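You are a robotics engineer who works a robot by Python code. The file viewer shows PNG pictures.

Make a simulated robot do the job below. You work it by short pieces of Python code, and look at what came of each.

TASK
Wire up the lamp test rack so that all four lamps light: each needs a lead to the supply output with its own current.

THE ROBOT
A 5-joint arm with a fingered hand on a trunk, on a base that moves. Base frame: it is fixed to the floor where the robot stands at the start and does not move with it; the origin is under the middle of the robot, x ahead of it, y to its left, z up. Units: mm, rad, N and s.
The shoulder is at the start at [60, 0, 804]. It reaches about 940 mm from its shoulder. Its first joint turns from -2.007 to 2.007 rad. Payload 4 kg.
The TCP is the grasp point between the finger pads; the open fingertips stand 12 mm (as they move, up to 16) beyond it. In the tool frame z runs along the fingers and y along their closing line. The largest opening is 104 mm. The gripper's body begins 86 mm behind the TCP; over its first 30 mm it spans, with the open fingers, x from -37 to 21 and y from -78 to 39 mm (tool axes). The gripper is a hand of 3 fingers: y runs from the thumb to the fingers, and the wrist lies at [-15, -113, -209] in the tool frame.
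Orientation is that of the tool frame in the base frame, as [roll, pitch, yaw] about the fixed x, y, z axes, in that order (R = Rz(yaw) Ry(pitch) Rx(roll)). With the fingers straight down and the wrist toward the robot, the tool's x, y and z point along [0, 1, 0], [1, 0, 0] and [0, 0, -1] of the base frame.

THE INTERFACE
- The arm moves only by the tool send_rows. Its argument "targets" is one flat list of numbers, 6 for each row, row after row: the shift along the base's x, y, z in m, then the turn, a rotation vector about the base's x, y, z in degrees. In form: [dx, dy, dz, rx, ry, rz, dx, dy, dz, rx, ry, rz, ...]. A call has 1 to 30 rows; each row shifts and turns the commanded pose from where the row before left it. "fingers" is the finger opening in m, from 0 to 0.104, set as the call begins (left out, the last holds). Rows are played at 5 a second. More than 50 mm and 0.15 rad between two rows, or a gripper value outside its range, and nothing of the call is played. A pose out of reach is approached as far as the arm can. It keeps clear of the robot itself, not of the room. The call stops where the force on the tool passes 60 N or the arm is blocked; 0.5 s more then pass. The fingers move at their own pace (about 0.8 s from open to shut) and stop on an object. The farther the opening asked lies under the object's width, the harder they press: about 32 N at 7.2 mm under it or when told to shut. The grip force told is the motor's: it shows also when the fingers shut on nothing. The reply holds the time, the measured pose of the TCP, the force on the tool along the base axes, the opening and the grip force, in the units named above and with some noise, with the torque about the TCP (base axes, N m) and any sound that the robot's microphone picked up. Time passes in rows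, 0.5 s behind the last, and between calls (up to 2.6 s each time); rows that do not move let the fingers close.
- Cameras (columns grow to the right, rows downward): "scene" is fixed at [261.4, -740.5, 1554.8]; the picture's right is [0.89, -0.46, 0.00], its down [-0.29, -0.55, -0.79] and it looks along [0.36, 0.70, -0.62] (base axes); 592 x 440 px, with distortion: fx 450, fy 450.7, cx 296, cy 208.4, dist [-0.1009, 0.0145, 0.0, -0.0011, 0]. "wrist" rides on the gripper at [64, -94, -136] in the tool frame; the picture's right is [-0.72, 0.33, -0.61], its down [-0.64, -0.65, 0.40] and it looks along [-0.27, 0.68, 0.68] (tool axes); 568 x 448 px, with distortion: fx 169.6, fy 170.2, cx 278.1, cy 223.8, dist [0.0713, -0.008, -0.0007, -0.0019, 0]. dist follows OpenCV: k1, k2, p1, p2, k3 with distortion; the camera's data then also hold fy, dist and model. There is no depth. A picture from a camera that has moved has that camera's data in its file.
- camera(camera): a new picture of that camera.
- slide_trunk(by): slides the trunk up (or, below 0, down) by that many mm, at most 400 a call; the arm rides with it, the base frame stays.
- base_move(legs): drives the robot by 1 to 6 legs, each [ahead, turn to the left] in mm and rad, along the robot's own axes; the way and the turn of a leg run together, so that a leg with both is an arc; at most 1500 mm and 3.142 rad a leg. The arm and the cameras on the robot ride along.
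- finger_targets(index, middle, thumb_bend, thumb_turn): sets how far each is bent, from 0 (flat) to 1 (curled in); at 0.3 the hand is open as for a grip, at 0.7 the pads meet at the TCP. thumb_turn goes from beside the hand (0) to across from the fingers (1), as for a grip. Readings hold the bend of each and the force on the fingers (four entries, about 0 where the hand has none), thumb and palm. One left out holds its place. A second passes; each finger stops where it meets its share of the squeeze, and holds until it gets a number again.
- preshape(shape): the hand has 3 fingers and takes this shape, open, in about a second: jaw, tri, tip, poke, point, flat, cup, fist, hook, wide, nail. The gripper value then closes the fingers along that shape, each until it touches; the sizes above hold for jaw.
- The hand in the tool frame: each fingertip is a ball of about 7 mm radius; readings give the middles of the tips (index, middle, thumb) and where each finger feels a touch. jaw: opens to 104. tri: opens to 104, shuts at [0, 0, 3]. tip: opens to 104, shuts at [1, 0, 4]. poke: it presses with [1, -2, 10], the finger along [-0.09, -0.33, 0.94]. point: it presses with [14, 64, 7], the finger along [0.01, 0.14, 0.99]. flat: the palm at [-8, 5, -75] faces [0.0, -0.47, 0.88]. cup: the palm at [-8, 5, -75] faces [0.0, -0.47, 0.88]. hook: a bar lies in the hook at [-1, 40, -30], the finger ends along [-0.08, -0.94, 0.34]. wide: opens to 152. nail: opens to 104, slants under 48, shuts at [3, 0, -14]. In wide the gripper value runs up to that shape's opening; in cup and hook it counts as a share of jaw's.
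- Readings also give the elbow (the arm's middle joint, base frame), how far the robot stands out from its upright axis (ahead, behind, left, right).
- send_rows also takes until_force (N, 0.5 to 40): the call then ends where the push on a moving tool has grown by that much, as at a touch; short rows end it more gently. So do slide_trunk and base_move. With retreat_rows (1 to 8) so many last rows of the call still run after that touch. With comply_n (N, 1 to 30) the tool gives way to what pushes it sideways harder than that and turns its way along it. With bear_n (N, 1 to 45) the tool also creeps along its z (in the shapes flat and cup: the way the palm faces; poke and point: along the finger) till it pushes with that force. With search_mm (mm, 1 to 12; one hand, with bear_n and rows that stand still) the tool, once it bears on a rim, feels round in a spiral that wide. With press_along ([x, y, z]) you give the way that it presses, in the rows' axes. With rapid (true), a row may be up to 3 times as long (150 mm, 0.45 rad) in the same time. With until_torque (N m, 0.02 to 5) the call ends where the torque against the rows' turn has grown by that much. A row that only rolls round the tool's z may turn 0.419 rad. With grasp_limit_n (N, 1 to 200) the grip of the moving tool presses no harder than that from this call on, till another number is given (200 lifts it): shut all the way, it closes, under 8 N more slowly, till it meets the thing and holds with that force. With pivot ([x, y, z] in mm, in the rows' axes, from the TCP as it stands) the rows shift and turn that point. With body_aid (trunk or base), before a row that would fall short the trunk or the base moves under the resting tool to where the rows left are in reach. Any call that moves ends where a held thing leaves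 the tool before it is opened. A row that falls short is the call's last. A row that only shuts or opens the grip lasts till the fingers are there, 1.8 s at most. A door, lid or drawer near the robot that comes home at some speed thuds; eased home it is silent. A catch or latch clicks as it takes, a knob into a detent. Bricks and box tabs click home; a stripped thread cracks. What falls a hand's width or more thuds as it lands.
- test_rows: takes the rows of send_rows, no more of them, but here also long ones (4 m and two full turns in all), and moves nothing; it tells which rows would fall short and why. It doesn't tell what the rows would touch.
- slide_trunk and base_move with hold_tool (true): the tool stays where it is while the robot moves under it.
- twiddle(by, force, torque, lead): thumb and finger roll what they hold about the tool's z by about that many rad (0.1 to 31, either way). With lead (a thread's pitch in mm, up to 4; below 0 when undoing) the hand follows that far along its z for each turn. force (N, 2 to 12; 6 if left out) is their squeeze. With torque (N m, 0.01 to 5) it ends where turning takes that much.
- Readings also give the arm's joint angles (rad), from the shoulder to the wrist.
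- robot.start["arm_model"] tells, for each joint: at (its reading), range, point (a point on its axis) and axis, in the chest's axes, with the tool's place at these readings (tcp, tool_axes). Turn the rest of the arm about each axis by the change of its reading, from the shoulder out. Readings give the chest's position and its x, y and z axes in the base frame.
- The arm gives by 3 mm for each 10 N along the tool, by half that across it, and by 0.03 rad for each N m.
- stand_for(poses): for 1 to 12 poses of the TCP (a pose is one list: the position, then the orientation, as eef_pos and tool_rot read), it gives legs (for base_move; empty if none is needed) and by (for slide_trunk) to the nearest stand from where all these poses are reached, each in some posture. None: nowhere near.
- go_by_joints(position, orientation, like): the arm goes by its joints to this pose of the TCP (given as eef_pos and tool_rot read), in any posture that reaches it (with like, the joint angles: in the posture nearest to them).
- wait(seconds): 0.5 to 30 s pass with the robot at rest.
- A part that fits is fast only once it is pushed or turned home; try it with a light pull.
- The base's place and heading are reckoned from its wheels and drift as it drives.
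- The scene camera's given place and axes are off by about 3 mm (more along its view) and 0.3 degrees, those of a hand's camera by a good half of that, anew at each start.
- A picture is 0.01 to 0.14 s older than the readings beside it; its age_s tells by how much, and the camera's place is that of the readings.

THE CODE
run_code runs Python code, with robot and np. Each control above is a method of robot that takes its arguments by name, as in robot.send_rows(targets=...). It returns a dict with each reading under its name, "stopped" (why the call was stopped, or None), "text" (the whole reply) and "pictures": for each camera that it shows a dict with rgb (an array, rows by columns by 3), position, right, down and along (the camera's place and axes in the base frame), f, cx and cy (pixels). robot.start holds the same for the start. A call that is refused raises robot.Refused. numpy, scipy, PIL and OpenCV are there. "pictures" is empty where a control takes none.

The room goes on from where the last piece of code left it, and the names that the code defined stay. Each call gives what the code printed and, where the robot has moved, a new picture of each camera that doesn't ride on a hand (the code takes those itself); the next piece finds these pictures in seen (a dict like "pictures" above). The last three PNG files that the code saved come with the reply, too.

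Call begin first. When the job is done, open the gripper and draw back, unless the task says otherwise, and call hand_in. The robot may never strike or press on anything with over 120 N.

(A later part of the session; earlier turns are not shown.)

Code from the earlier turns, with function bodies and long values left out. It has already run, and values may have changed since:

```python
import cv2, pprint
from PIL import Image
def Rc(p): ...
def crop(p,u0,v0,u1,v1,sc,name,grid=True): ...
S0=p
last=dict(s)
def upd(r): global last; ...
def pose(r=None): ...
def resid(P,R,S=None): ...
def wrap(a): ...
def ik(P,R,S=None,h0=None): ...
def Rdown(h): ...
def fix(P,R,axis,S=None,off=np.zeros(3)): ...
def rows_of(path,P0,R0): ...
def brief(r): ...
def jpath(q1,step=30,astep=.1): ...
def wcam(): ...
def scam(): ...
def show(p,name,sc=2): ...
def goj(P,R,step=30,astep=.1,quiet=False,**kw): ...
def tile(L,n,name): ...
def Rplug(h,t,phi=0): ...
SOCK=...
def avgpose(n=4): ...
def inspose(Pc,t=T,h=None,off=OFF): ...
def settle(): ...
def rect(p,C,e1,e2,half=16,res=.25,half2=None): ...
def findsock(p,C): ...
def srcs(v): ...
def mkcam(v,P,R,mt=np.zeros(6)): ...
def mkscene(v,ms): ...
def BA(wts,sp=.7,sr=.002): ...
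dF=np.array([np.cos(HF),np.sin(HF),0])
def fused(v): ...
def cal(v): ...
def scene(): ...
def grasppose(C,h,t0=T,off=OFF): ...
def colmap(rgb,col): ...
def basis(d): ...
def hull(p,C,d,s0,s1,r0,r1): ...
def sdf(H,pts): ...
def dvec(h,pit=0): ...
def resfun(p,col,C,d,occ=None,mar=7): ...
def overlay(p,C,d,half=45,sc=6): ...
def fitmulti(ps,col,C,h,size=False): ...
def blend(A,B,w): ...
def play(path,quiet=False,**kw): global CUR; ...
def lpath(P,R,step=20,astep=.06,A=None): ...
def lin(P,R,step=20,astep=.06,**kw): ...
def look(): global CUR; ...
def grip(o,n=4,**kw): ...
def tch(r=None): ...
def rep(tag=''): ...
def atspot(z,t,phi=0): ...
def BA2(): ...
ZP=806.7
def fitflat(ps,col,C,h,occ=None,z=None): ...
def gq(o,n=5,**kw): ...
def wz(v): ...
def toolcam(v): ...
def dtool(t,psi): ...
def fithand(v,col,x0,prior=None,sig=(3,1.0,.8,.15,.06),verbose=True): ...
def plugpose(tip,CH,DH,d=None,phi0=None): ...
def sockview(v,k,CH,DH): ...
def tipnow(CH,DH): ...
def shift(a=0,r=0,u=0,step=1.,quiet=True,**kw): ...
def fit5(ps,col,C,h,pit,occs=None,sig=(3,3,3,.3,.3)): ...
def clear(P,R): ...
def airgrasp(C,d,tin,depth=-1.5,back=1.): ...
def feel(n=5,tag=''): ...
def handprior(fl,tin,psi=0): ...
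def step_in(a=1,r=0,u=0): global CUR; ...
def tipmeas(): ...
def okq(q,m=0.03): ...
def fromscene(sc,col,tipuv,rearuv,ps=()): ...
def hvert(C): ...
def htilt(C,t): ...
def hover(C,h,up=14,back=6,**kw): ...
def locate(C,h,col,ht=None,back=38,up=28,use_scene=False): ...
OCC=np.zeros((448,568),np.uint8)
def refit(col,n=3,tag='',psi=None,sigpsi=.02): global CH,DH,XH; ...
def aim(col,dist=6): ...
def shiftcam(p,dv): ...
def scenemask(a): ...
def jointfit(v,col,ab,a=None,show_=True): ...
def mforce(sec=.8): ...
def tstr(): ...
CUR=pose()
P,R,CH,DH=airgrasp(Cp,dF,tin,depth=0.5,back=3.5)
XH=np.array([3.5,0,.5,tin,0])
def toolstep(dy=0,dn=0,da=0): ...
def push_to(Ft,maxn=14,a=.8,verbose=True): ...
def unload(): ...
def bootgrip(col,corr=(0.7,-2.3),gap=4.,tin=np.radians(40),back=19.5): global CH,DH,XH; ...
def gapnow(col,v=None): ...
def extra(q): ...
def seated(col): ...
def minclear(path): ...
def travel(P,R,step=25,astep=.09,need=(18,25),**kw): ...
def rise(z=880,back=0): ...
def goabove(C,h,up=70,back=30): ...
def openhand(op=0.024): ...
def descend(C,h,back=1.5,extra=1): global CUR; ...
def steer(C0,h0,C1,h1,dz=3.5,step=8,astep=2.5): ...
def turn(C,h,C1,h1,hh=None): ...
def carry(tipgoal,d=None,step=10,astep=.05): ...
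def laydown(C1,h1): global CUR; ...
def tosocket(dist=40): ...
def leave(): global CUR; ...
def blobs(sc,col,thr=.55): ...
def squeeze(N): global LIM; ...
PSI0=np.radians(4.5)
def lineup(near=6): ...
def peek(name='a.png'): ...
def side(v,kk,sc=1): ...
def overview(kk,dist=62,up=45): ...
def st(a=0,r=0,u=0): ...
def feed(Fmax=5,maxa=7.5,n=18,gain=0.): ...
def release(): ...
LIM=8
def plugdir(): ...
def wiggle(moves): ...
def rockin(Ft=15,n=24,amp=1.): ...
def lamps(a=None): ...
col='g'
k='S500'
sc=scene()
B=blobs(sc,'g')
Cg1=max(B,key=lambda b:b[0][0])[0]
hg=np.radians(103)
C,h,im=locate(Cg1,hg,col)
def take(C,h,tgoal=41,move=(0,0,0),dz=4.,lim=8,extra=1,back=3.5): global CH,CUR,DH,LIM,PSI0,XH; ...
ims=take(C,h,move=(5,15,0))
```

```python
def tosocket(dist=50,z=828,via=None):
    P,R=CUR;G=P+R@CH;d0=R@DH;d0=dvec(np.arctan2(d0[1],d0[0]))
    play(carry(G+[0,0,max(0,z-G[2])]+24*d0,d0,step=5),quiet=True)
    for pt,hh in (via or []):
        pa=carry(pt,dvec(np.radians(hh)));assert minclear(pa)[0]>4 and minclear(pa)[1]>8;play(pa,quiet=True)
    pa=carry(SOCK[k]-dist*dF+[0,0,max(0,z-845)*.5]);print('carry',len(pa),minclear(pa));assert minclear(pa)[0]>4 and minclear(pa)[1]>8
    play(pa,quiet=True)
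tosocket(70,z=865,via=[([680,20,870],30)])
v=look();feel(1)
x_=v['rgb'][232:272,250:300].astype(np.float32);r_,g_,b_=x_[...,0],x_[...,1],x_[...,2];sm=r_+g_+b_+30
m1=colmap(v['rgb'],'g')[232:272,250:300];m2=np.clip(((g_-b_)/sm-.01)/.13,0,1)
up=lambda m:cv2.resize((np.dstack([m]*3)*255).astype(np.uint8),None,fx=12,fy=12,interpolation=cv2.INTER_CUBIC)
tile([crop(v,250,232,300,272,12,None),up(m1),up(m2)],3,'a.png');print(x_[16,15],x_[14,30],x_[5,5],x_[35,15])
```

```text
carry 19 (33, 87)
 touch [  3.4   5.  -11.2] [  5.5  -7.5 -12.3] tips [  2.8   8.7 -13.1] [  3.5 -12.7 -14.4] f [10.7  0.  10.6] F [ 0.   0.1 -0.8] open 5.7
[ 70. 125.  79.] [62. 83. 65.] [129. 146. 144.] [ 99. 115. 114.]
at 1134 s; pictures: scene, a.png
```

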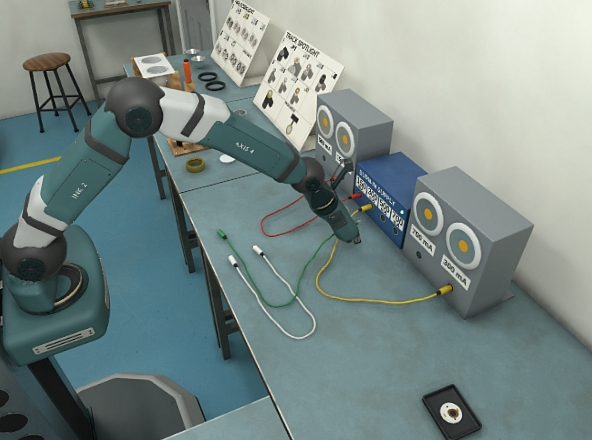

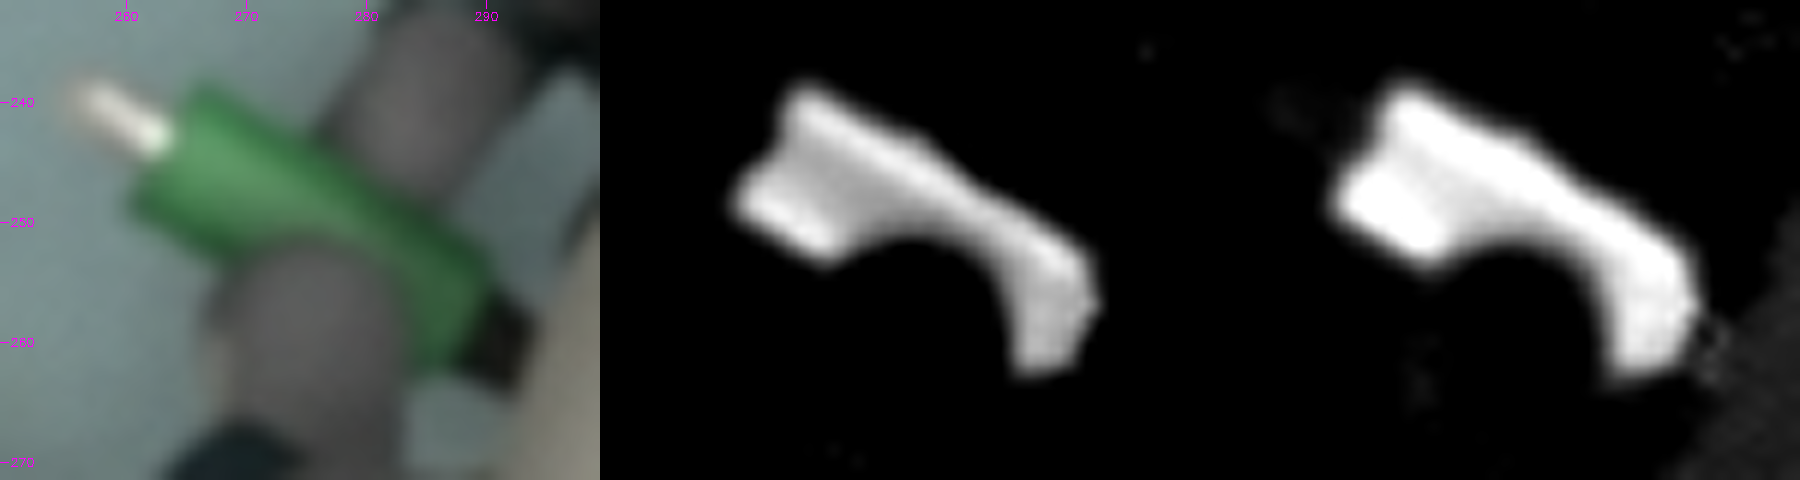

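```python
_cm=colmap
def colmap(rgb,col):
    if col!='g': return _cm(rgb,col)
    a=rgb.astype(np.float32);r,g,b=a[...,0],a[...,1],a[...,2];sm=r+g+b+30
    return np.clip((np.minimum(g-b,g-r)/sm-.005)/.11,0,1)
cv2.ellipse(OCC,(276,261),(11,11),0,0,360,1,-1)
PSI0=np.radians(2);XH[3]=np.radians(20);XH[2]=1.5
v=refit(col,tag='near',sigpsi=.05);Image.fromarray(overlay(toolcam(v),CH,DH,35,8)).save('b.png')
out=lineup()
```

```text
near touch [  3.9   5.  -10.8] [  4.6  -7.1 -13.4] tips [  2.9   8.8 -13.3] [  3.5 -12.7 -14.4] f [11.1  0.  10.7] F [ 0.5 -0.1 -0.1] open 5.5
in hand [ 3.176 -1.459  1.87 ] [18.905  3.145] cost 14.0 pin tip [27.565  0.032 -3.739]
aim touch [  2.6   3.7 -10.1] [  2.7  -7.3 -13.2] tips [  3.4   8.9 -13.6] [  2.1 -12.  -14.2] f [12.   0.1 11.3] F [-0.1 -0.  -0.4] open 5.2
in hand [ 2.729 -2.018  2.147] [17.3   1.01] cost 12.6 pin tip [27.377 -1.547 -4.303]
tip [-20.   -1.1   0.9] socket seen off by right 0.2 down 5.8 (0.55) | dir [-0.6  2.6] bench iDIP:22 mPIP:26 itip:29 | face cam:11 itip:37 iDIP:38
at home: bench iDIP:22 mPIP:27 itip:29 | face cam:-26 itip:8 ttip:8
aim touch [  3.1   5.  -10.7] [  4.   -6.8 -12.6] tips [  3.6   9.  -13.8] [  2.3 -11.8 -15.3] f [11.5  0.  10.9] F [ 0.3 -0.2 -0.1] open 5.5
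in hand [ 2.698 -1.339  3.161] [16.248  1.462] cost 11.0 pin tip [27.239 -0.658 -3.798]
tip [-5.6  0.3 -0.7] socket seen off by right 6.1 down 6.1 (0.36) | dir [1.  0.6] bench iDIP:22 mPIP:27 itip:29 | face cam:-11 itip:23 ttip:24
at 1144 s; pictures: scene, b.png, a.png
```

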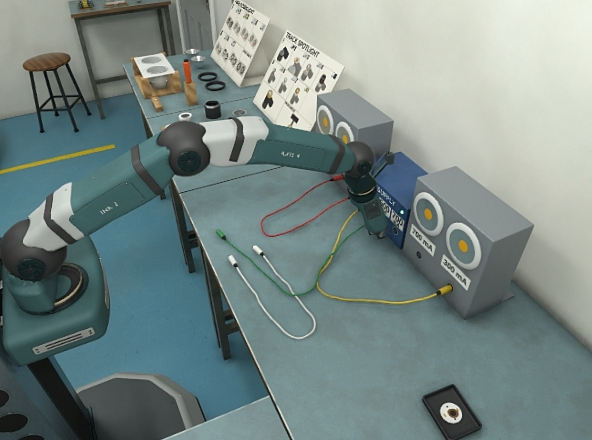

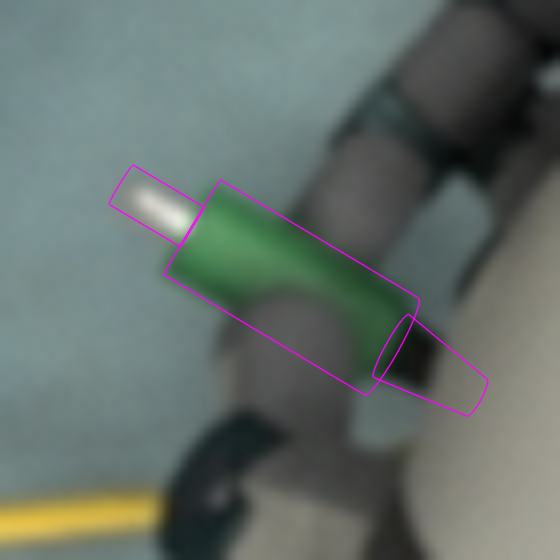

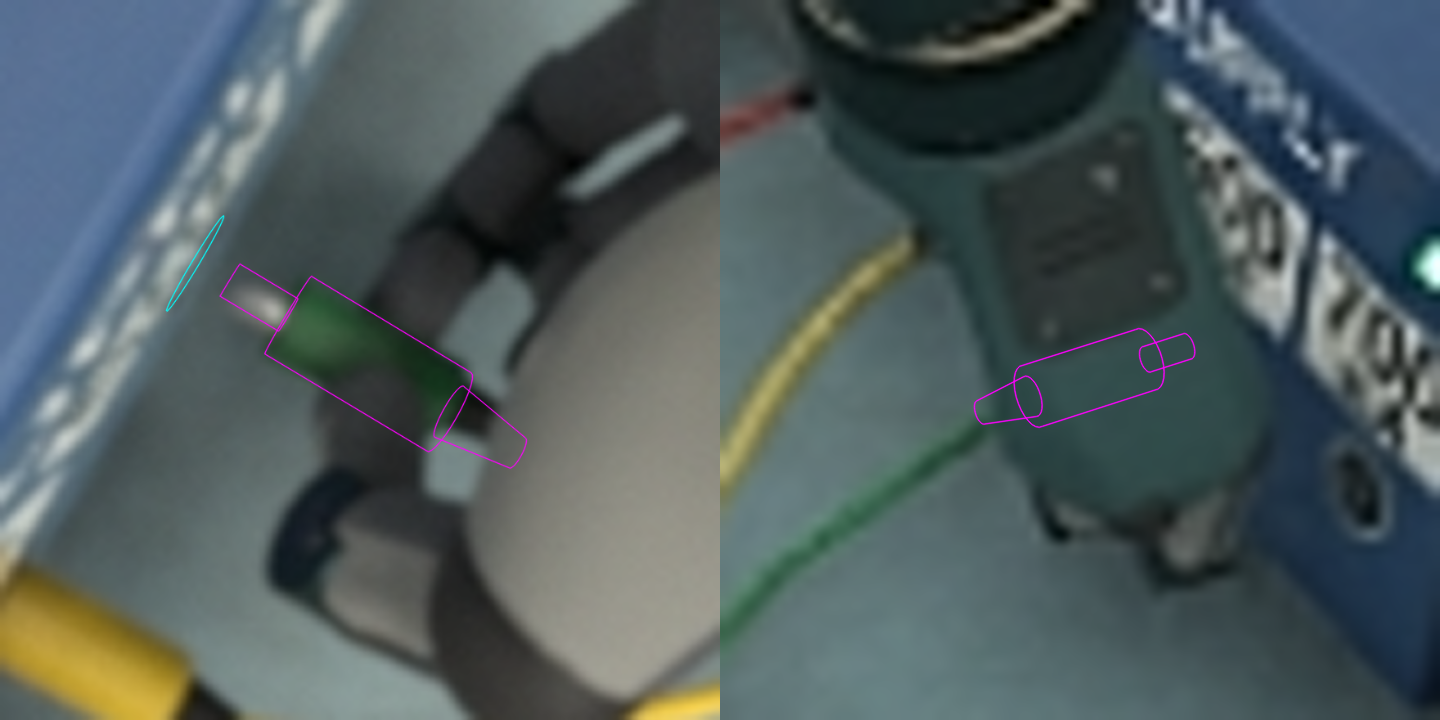

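```python
v,e,ab=out;step_in(a=2,r=.4-e[1],u=-2.3-e[2])
F,snap=feed(Fmax=4.5,maxa=2.5);st(u=1.)
F,snap=feed(Fmax=6,maxa=6.5);v=peek()
```

```text
[-0.6  0.4 -2.3] [-0.1 -0.7 -1.6] [ 0.2 -0.5 -0.7] 
[ 0.4  0.4 -2.3] [ 0.7  0.8 -2.3] [-1.1 -0.9 -0.4] 
[ 1.4  0.4 -2.3] [ 2.2 -0.5 -2.4] [-3.1  0.7 -0.8] 
[ 2.4  0.4 -2.3] [ 2.2 -0.5 -2.4] [-2.2  0.6 -0.3] 
[ 3.4  0.4 -2.3] [ 2.4 -1.  -1.2] [-3.6  0.3 -1.2] 
[ 3.4  0.4 -1.3] [ 2.6 -1.1 -0.8] [-4.  -0.4 -1.3] 
[ 4.4  0.4 -1.3] [ 3.  -0.4 -0.9] [-5.4  0.8 -1.5] 
[ 5.4  0.4 -1.3] [ 3.2 -0.4  0.6] [-6.6  0.6 -3. ]
at 1159 s; pictures: scene, a.png
```

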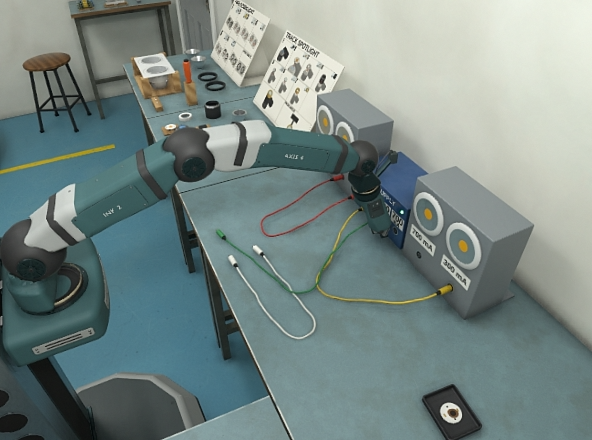

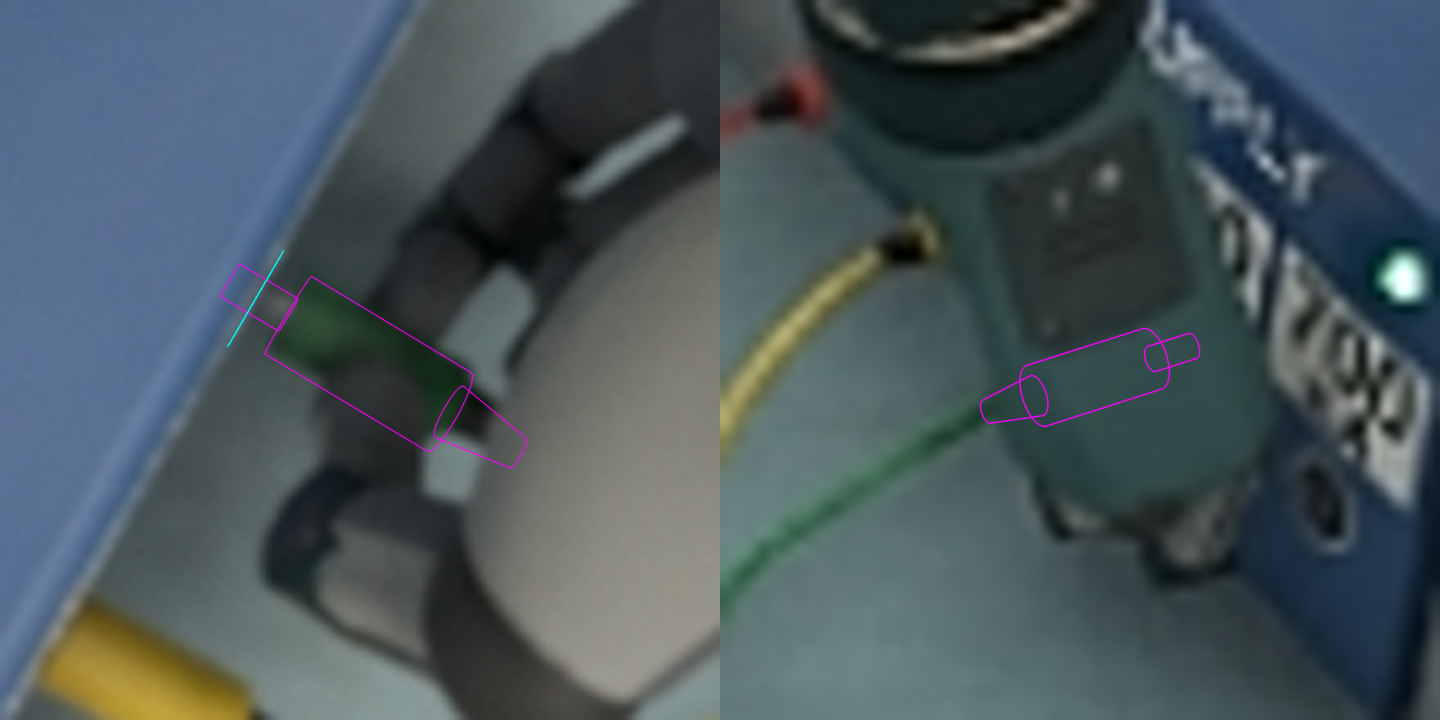

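```python
st(u=-.7);squeeze(17)
snap=rockin(11,20,.9);print(snap,last['finger forces'],tstr());v=peek()
```

```text
[ 4.6  0.4 -1.7] [ 3.2 -0.5  0.4] [-5.4  1.5 -1.3] 
squeeze [17.0, 0.0, 0.1, 0.0, 15.2, 0.0] limit 17.8
[-0.9  0. ] [ 5.9 -1.6 -0.9] [-5.6  1.1 -0.5] 
[0.9 0. ] [ 5.6  0.5 -1. ] [-8.   0.8 -0.9] 
[ 0.  -0.9] [ 5.7 -1.3 -1.8] [-8.3 -0.3  0. ] 
[0.  0.9] [ 6.7 -1.4 -1. ] [-11.3  -0.3  -1.7] 
[0.9 0. ] [ 6.9 -1.1 -1.2] [-11.4  -0.3   0.3] 
[-0.9  0. ] [ 6.9 -1.  -1.2] [-11.6  -0.6  -0.5] 
[0.  0.9] [ 6.7 -1.1 -0.6] [-9.  -0.3 -2. ] 
[ 0.  -0.9] [ 6.8  0.  -0.9] [-8.8  2.  -1.7] 
[-0.9  0. ] [ 8.8 -0.6 -1.2] [-9.1  1.2 -0.4] 
[0.9 0. ] [ 8.8 -0.6 -1.2] [-9.4  0.2 -0.9] 
[ 0.  -0.9] [10.6 -1.5 -2.4] [-9.8  0.7  1.7] ['heard: snap']
True [17.0, 0.1, 0.0, 0.0, 16.0, 0.0] [[4.0, 4.7, -11.8], None, [3.8, -7.0, -13.5]]
at 1174 s; pictures: scene, a.png
```

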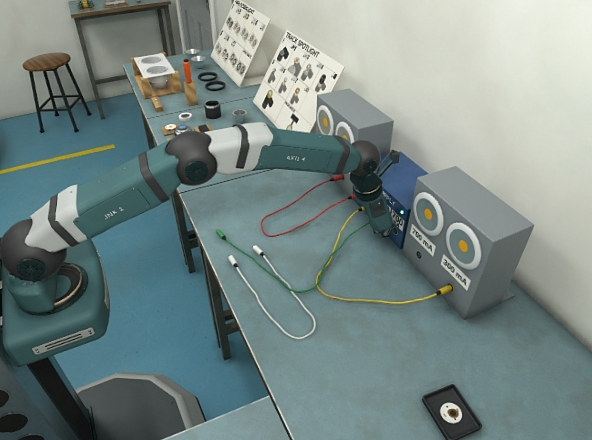

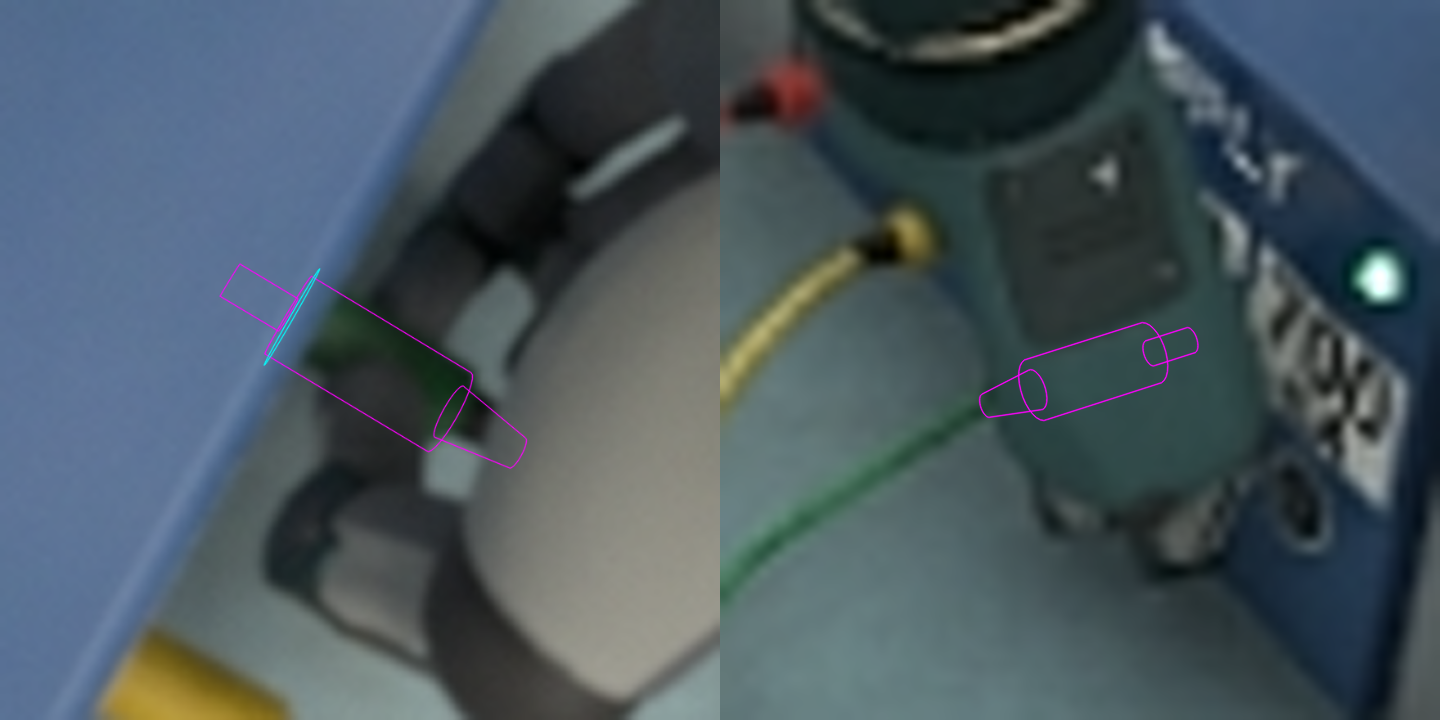

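```python
def finish():
    rockin(14,8,.7);step_in(a=-2.5);unload();leave();return seated(col)
x=finish()
sc=scene();B=blobs(sc,'g');print(B);crop(sc,200,170,460,350,5,'b.png')
```

```text
[-0.7  0. ] [10.8 -1.7 -2.3] [-9.3  1.1  0. ] 
[0.7 0. ] [ 9.6 -1.1 -1.6] [-10.7   0.   -1.1] 
[ 0.  -0.7] [10.  -1.2 -1.8] [-12.6   1.4   1.4] 
[0.  0.7] [ 9.9 -1.  -1.7] [-12.4  -1.    0.8] 
[0.7 0. ] [10.7 -1.2 -1.2] [-13.7  -2.4  -0.9] 
[-0.7  0. ] [11.  -1.2 -1.2] [-15.6  -2.3   0. ] 
[0.  0.7] [11.  -1.3 -1. ] [-13.4  -0.3  -1.1] 
[ 0.  -0.7] [11.  -1.3 -1.1] [-13.7   0.1   0.2] 
unloaded [-0.3 -0.9  0.1]
S500 front gap -0.3 right 0.4 up -1.0 [ 0.1 -2.3]
[(array([482.6, 102.1, 806.7]), 93.82963023656335)]
at 1192 s; pictures: scene, a.png, b.png
```

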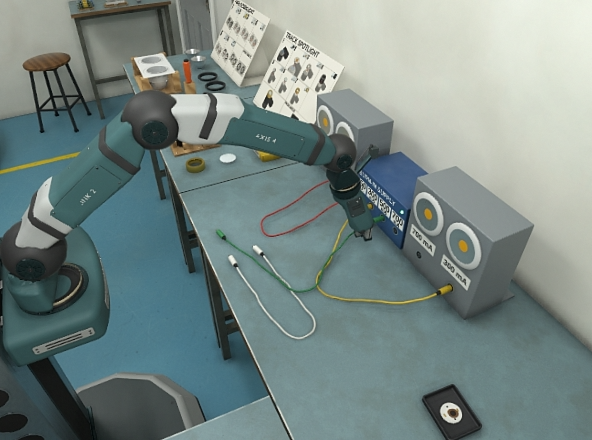

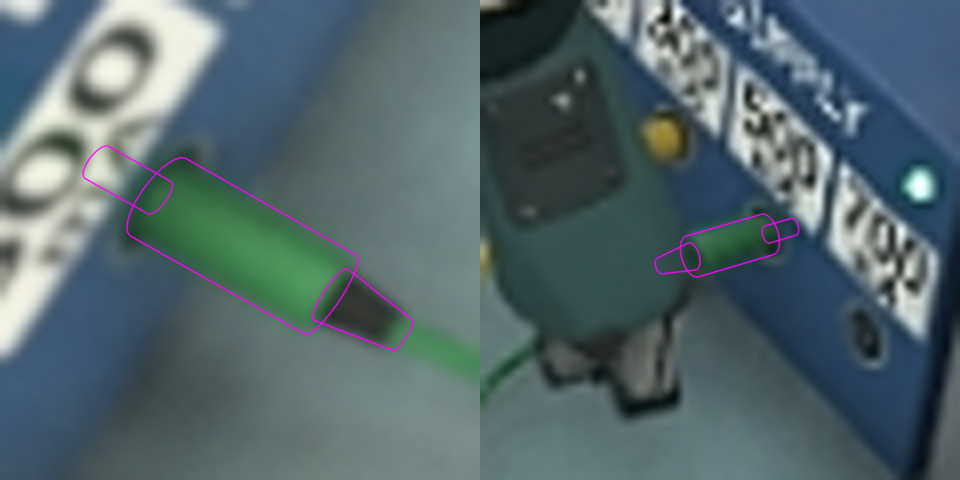

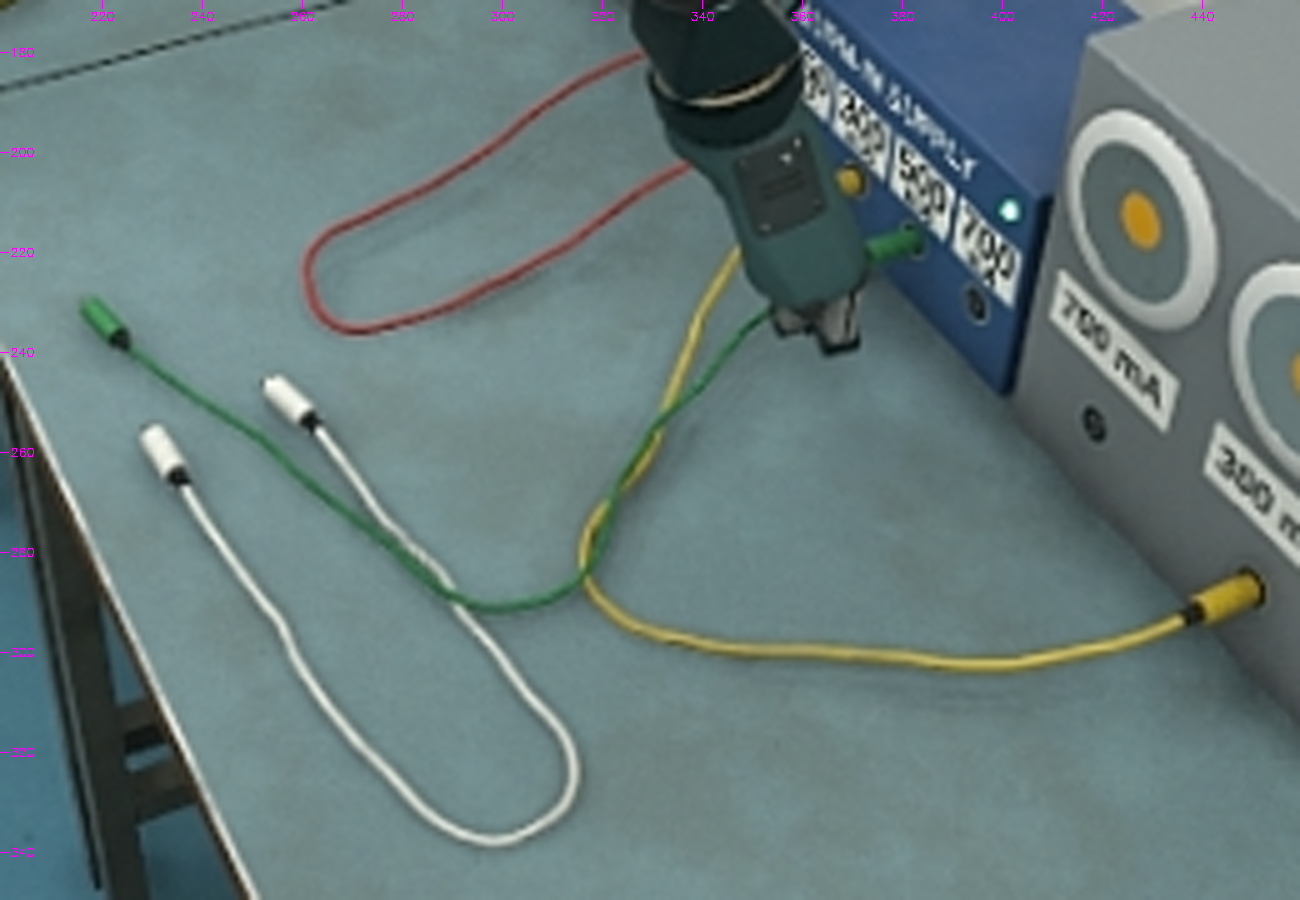

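```python
def ferry(C,h,C1,h1,dz=50,via=()):
    """upright pinch, lift, carry to C1, lower, turn to h1 on the bench, let go"""
    global LIM
    openhand();hover(C,h,up=22,back=1.5);t=descend(C,h,extra=1)
    gq(0.0,9,grasp_limit_n=8);LIM=8;fl=feel(1,'soft');ims=[wz(look())]
    if fl is None: return ims
    G=C-1.5*dvec(h);P,R,_=grasppose(G+[0,0,dz],h,t);lin(P,R,step=6,quiet=True);hc=h
    for G1 in list(via)+[C1]:
        G1=np.array(G1,float);h2=htilt(G1,max(t,np.radians(8)));steer(G,hc,G1,h2,dz=dz,step=12);G,hc=G1,h2
    if feel(1,'carried') is None: return ims
    P,R,_=grasppose(G+[0,0,5],hc,t);lin(P,R,step=5,quiet=True,until_force=4)
    t=steer(G,hc,C1-1.5*dvec(h1),h1,dz=4.5);feel(1,'turned %.0f'%np.degrees(t));ims.append(wz(look()))
    lin(CUR[0]-[0,0,1.5],CUR[1],quiet=True);gq(0.024,3);lin(CUR[0]+[0,0,12],CUR[1],step=4,quiet=True);return ims
k='L500';Cg2=B[0][0]-[0,4,0];hg=np.radians(102)
goabove(Cg2,hg);C,h,im=locate(Cg2,hg,col);print(np.degrees(grasppose(C,h)[2]))
C1=np.array([735,235,ZP]);h1=htilt(C1,np.radians(40));print(np.degrees(h1))
ims=ferry(C,h,C1,h1,dz=60,via=[[600,160,ZP]])
C,h,im=locate(C1,h1,col);ims.append(im);tile(ims,3,'a.png');print(np.degrees(grasppose(C,h)[2]))
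```

```text
plug [482.179  97.671 806.7  ] 101.1
0.31990290946295136
66.99698697389408
down t=0 F [0.8, 0.8, 2.4] touch [[5.7, 15.5, -7.0], None, [3.1, -20.8, -7.2]] tip z [807.9, 807.5]
soft touch [  2.4   6.6 -12.7] [  4.1  -7.9 -14.4] tips [  2.8   9.9 -14.7] [  4.1 -13.5 -14.9] f [7.9 0.  6.8] F [0.8 1.  1.1] open 8.7
carried touch [  2.9   5.3 -12.9] [  2.6  -8.3 -14.3] tips [  3.5   8.8 -13. ] [  2.5 -13.3 -15. ] f [6.7 0.  6.5] F [-0.6 -0.8 -0.1] open 6.6
turned 40 touch [  2.6   4.2 -13. ] [  3.4  -8.6 -13.5] tips [  3.5   7.7 -14.4] [  2.5 -13.3 -15. ] f [6.8 0.  6.5] F [-0.3 -0.5  0.2] open 6.1
plug [734.654 236.569 806.7  ] 72.9
31.50900208412427
at 1232 s; pictures: scene, a.png
```

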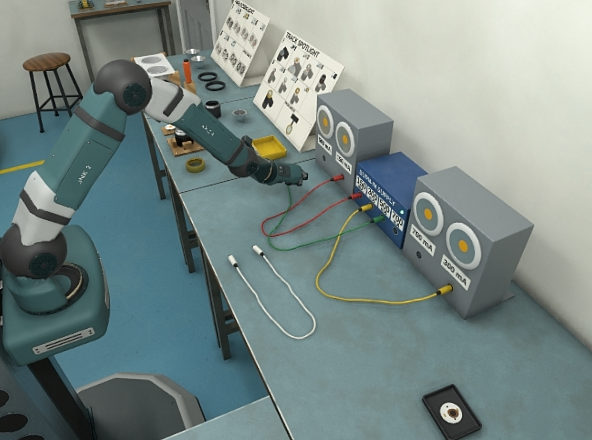

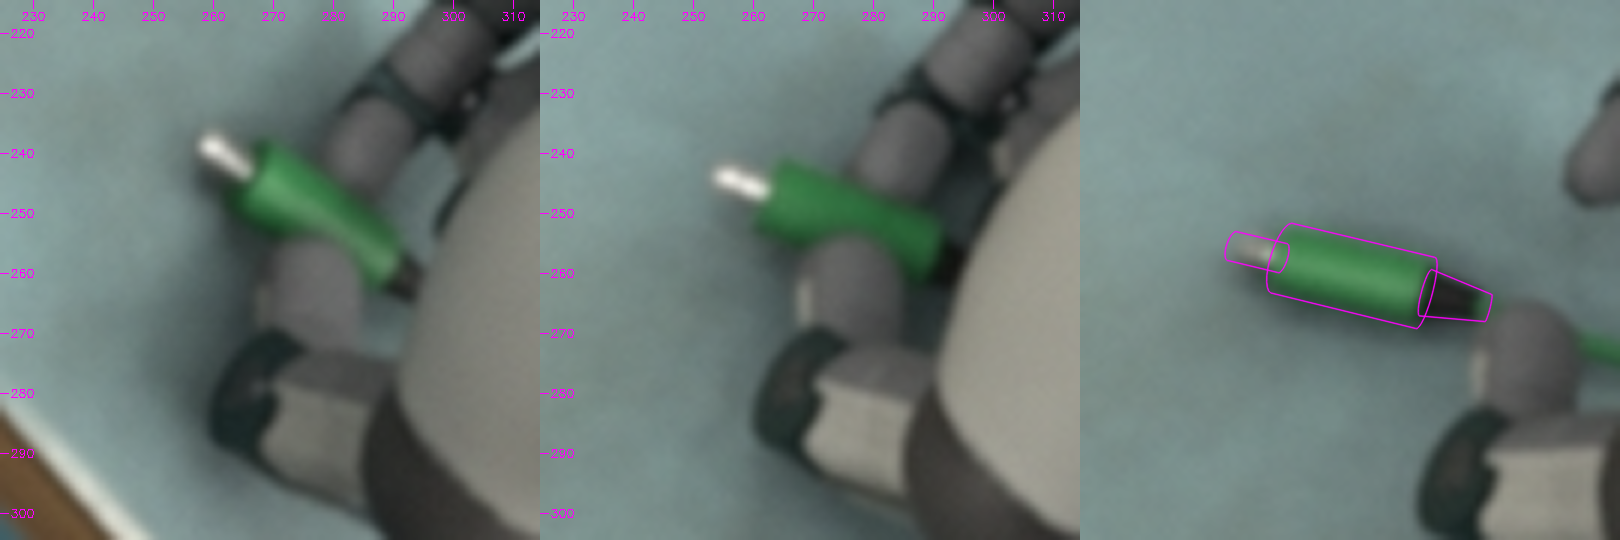

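```python
import inspect
print(C,np.degrees(h),col,k)
im=look()
```

```text
[734.654 236.569 806.7  ] 72.89794311642041 g L500
at 1233 s; pictures: scene
```

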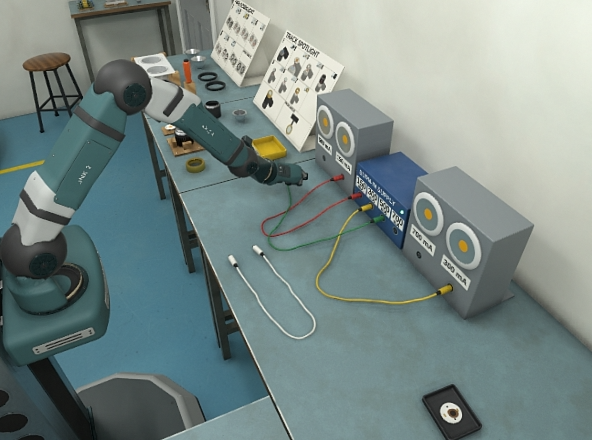

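```python
hh=htilt(C,np.radians(38));print(np.degrees(hh))
ims=take(C,hh,tgoal=38,lim=7)
print(tstr(),XH,CH,DH)
tile(ims,len(ims),'a.png')
```

```text
68.35177646282104
down t=38 F [0.9, -0.5, 1.8] touch [[-3.0, 23.1, -7.7], None, [-2.2, -22.1, -7.4]] tip z [808.6, 810.3]
soft touch [  1.5  10.8 -11.8] [  3.2  -7.2 -14. ] tips [  3.2  12.4 -13.6] [  3.  -11.5 -15. ] f [3.4 0.  2.4] F [0.1 0.  1.3] open 11.3
in hand [3.893 1.939 0.973] [38.062  0.191] cost 21.3 pin tip [23.861  2.032  3.663]
squeeze [10.0, 0.1, 0.0, 0.0, 10.0, 0.0] limit 28.7
lifted touch [  3.1   6.8 -15.3] [  3.8  -5.  -15. ] tips [  3.5  12.1 -14.7] [  4.  -10.9 -15.4] f [10.  0. 10.] F [-0.1  1.2  0.4] open 9.8
in hand [ 3.736  1.262 -0.743] [38.725  5.167] cost 15.4 pin tip [24.515  3.76   2.402]
[[3.1, 6.7, -14.2], None, [3.6, -4.8, -15.7]] [ 3.736  1.262 -0.743  0.676  0.09 ] [  5.867   1.599 -12.552] [0.777 0.09  0.623]
at 1253 s; pictures: scene, a.png
```

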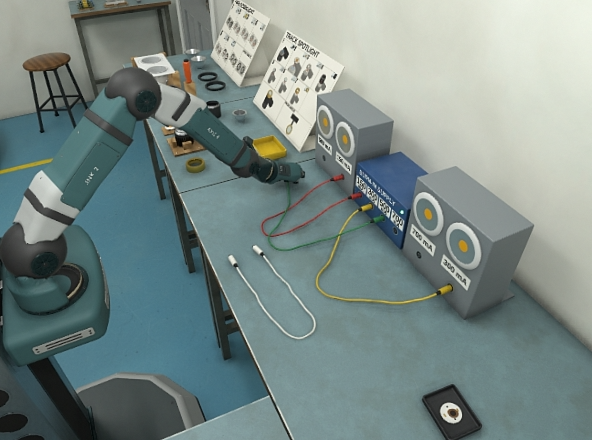

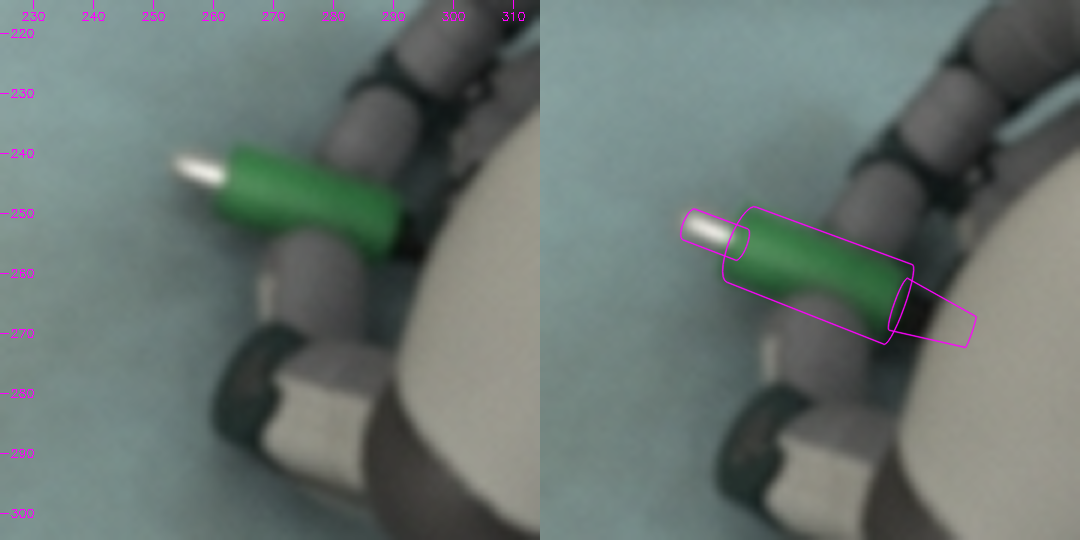

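```python
tosocket(50)
v=refit(col,sigpsi=.06);print(tstr(),mforce())
tile([overlay(toolcam(v),CH,DH,45,6),wz(v)],2,'b.png')
out=lineup()
if out is not None: print(out[1],out[2])
```

```text
carry 37 (8, 68)
 touch [  3.1   7.3 -14.9] [  4.1  -4.8 -14.8] tips [  3.5  12.1 -14.7] [  4.  -10.9 -15.4] f [10.1  0.  10. ] F [ 0.   0.2 -0.2] open 9.8
in hand [ 4.128  1.134 -0.614] [38.477  6.058] cost 9.1 pin tip [24.779  4.103  2.623]
[[2.7, 7.4, -14.9], None, [3.7, -5.6, -15.6]] [ 0.192 -0.208  0.5  ]
aim touch [  3.2   6.4 -15.2] [  3.8  -5.1 -15.4] tips [  3.5  12.1 -14.7] [  4.  -10.9 -15.4] f [10.1  0.  10. ] F [0.1 0.4 0.1] open 9.8
in hand [ 3.961  0.692 -1.239] [33.488  2.161] cost 14.5 pin tip [26.486  1.746  0.084]
tip [-21.4   1.2   3.6] socket seen off by right -0.8 down 0.5 (0.67) | dir [2. 6.] bench iPIP:9 mPIP:10 iDIP:12 | face itip:39 iDIP:41 ttip:42
at home: bench iPIP:12 mPIP:13 iDIP:13 | face itip:9 ttip:10 iDIP:11
aim touch [  3.    7.3 -14.9] [  4.1  -5.1 -14.6] tips [  3.5  12.1 -14.7] [  4.  -10.9 -15.4] f [10.1  0.  10. ] F [-0.1  0.3 -0.5] open 9.8
in hand [ 3.979  0.844 -1.186] [33.35   2.184] cost 16.8 pin tip [26.507  1.911  0.08 ]
tip [-6.4 -0.2 -0.3] socket seen off by right -1.3 down 0.9 (0.63) | dir [0.2 0. ] bench iPIP:12 mPIP:13 iDIP:13 | face itip:26 ttip:27 iDIP:28
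[-6.446 -0.207 -0.347] (np.float64(-1.34375), np.float64(0.90625))
at 1273 s; pictures: scene, b.png, a.png
```

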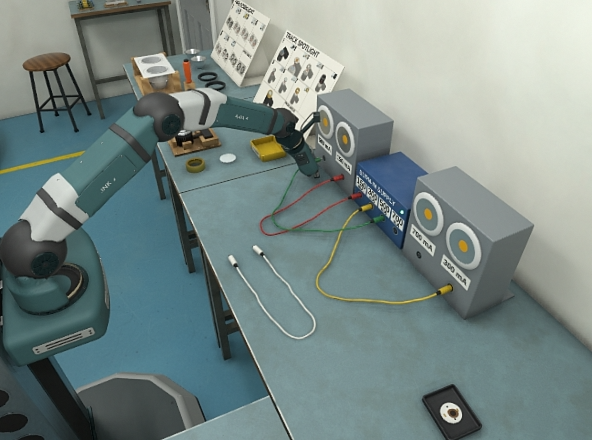

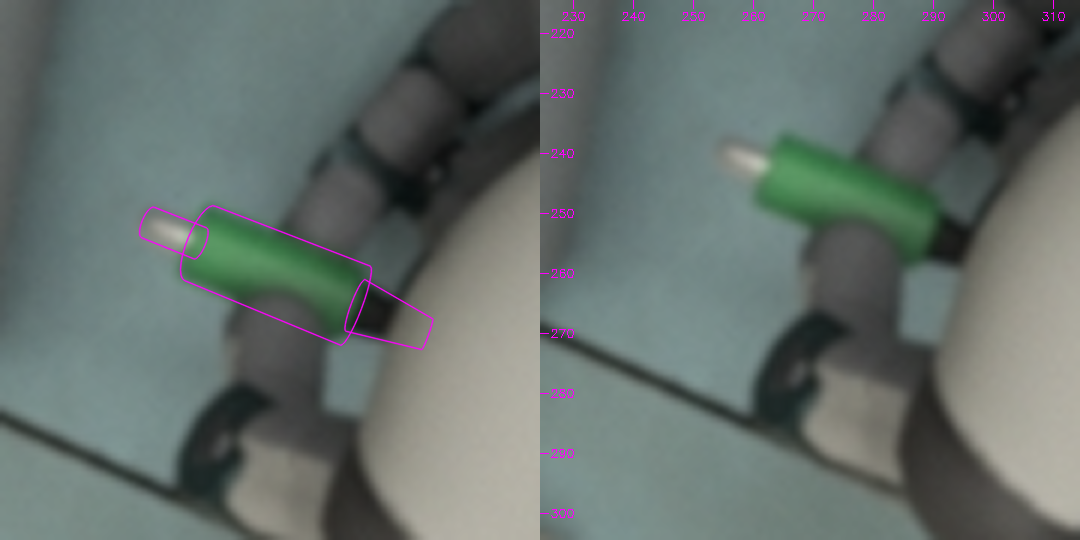

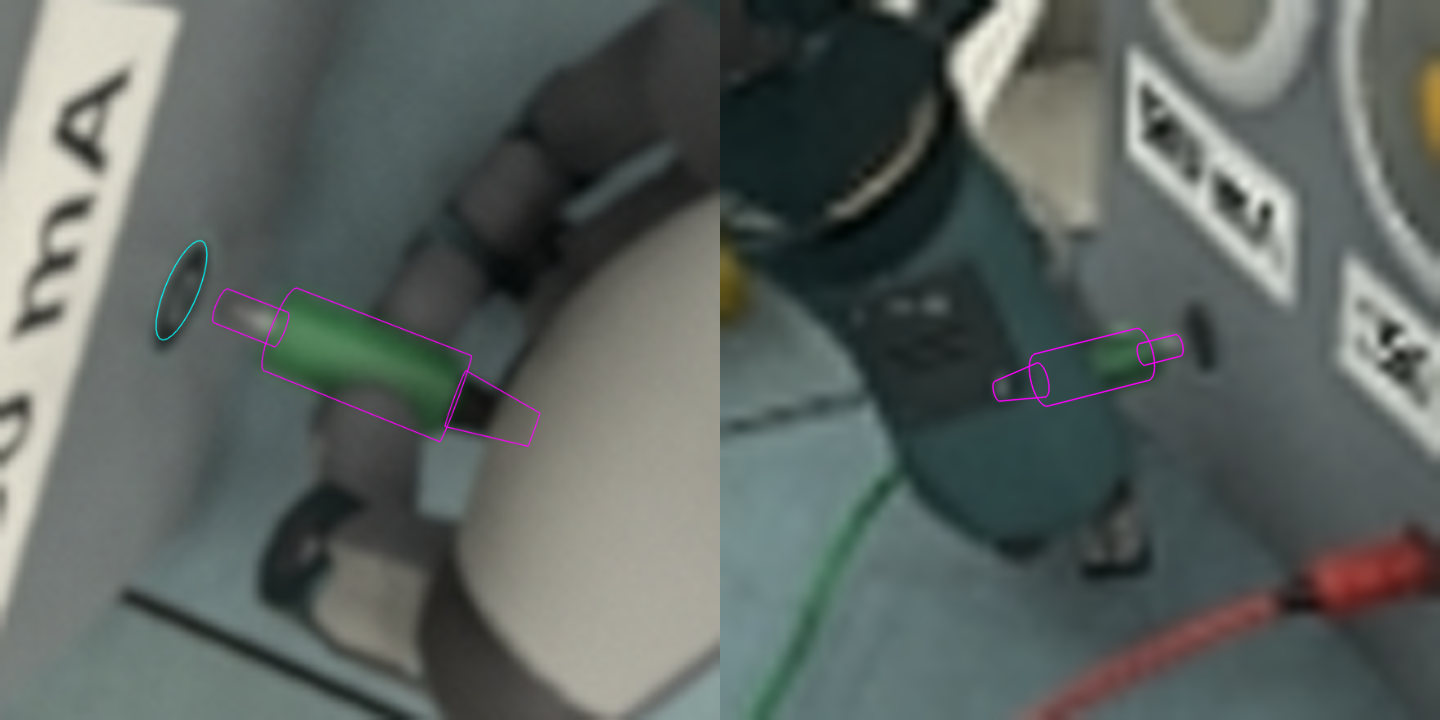

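```python
v,e,ab=out
step_in(a=2,r=ab[0]-e[1],u=-2.3-e[2])
feed(Fmax=4.5,maxa=2.5)
st(u=1.)
feed(Fmax=6,maxa=6.5)
peek()
```

```text
[-1.4 -1.3 -2.3] [-1.4 -1.1 -2.7] [-0.5 -0.4 -1.1] 
[-0.4 -1.3 -2.3] [-0.4 -1.6 -2.5] [-1.5  0.4 -1.1] 
[ 0.6 -1.3 -2.3] [ 1.5 -2.  -1.9] [-1.3  0.8 -2.8] 
[ 1.6 -1.3 -2.3] [ 1.7 -2.1 -3. ] [-3.8 -0.5 -1.2] 
[ 2.6 -1.3 -2.3] [ 2.  -2.1 -2.8] [-2.9  0.3 -3.3] 
[ 2.6 -1.3 -1.3] [ 2.1 -2.6 -1.4] [-3.9 -0.  -3.5] 
[ 3.6 -1.3 -1.3] [ 4.3 -1.9 -1.8] [-5.4  0.  -2.4] 
[ 4.6 -1.3 -1.3] [ 4.3 -1.9 -1.8] [-4.7 -0.1 -2.6] 
[ 5.6 -1.3 -1.3] [ 3.2 -2.  -2.7] [-7.6 -0.2 -2.1]
at 1289 s; pictures: scene, a.png
```

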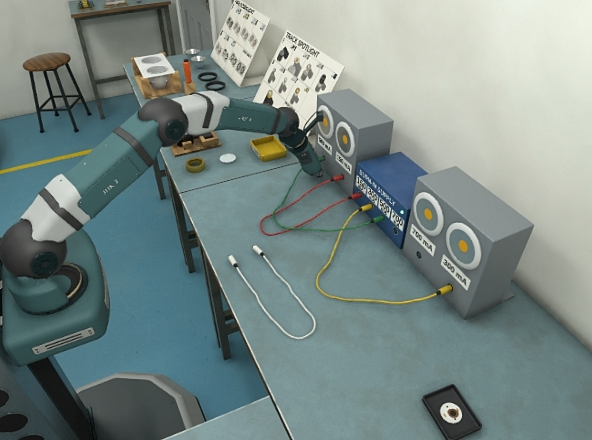

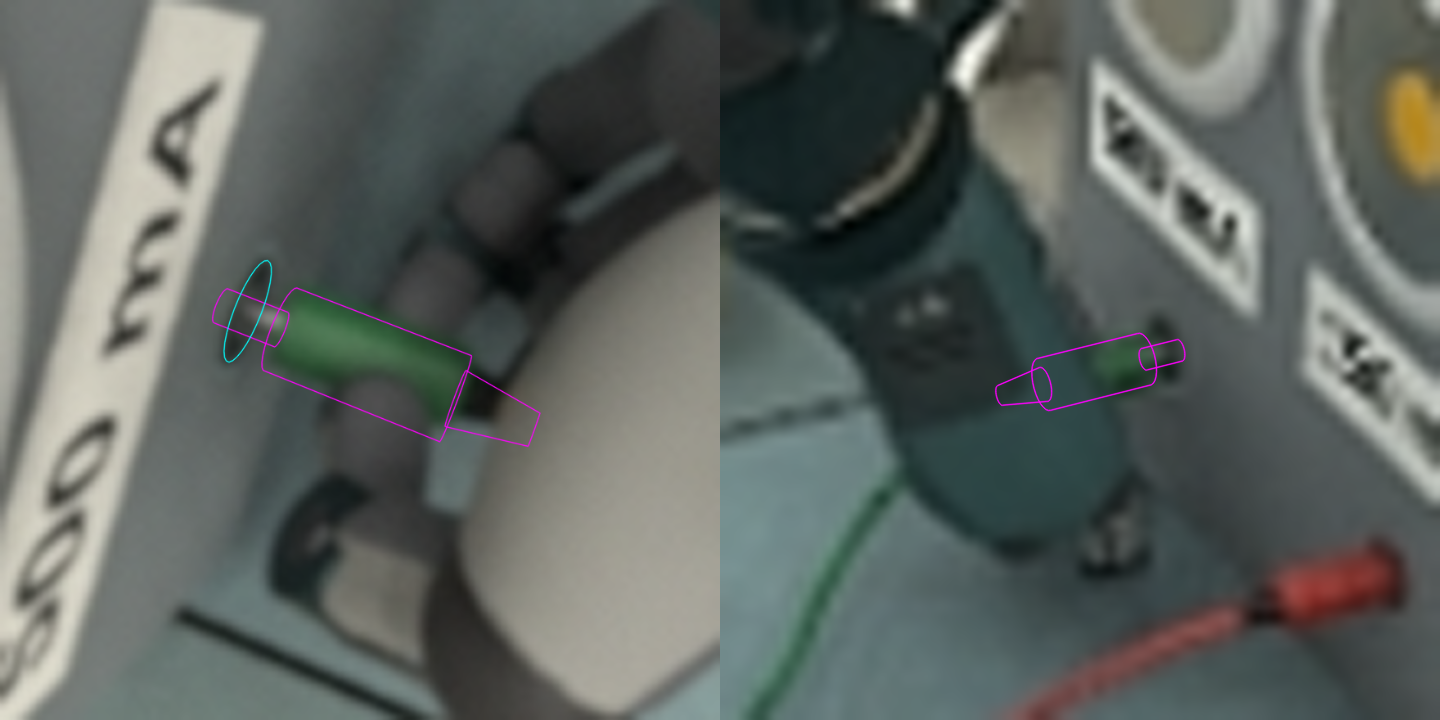

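```python
P,R=CUR;print('cam',P+R@np.array([66,-100,-142]),clear(P,R))
squeeze(17)
sn=rockin(11,20,.9);print(sn,tstr())
peek()
```

```text
cam [ 817.516  193.202 1008.408] bench iPIP:11 mPIP:12 iDIP:12 | face itip:14 ttip:15 iDIP:17
squeeze [20.7, 0.0, 0.1, 0.0, 16.2, 0.0] limit 20.6
[-0.9  0. ] [ 3.4 -2.5 -3.2] [-10.5   0.5  -3. ] 
[0.9 0. ] [ 3.4 -2.3 -3.3] [-11.1  -1.   -3.3] 
[ 0.  -0.9] [ 3.4 -2.  -3.5] [-10.2  -1.4  -3. ] 
[0.  0.9] [ 3.4 -2.1 -3.3] [-11.8  -1.1  -3. ] 
[0.9 0. ] [ 3.4 -1.9 -3.2] [-10.3  -1.5  -3.2] 
[-0.9  0. ] [ 3.4 -1.8 -3.2] [-11.1  -1.   -2.5] 
[0.  0.9] [ 4.3 -1.8 -3.2] [-9.8 -2.1 -3.4] 
[ 0.  -0.9] [ 4.5 -2.1 -3.3] [-10.2  -0.9  -3.4] 
[-0.9  0. ] [ 4.6 -2.4 -3.4] [-11.5  -0.6  -4. ] 
[0.9 0. ] [ 4.7 -2.1 -3.3] [-11.2  -2.6  -3.1] 
[ 0.  -0.9] [ 4.6 -1.9 -3.6] [-10.9  -1.4  -1.9] 
[0.  0.9] [ 4.7 -1.9 -3.6] [-10.9  -2.   -1.7] 
[0.9 0. ] [ 4.6 -1.8 -3.4] [-11.2  -1.8  -2.6] 
[-0.9  0. ] [ 4.7 -2.1 -3.3] [-8.7  0.2 -2.7] 
[0.  0.9] [ 5.3 -1.7 -2.7] [-11.2  -0.4  -3.5] 
[ 0.  -0.9] [ 5.4 -1.5 -2.9] [-11.   -1.6  -2. ] 
[-0.9  0. ] [ 5.4 -1.8 -2.7] [-10.3  -0.5  -2.2] 
[0.9 0. ] [ 5.4 -1.7 -2.6] [-10.1  -1.6  -2.3] 
[ 0.  -0.9] [ 5.6 -1.8 -3. ] [-12.2  -0.1  -1.3] 
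[0.  0.9] [ 5.6 -1.7 -2.8] [-12.4  -1.2  -3. ] 
False [[6.0, 7.1, -12.8], None, [5.7, -4.8, -14.8]]
at 1311 s; pictures: scene, a.png
```

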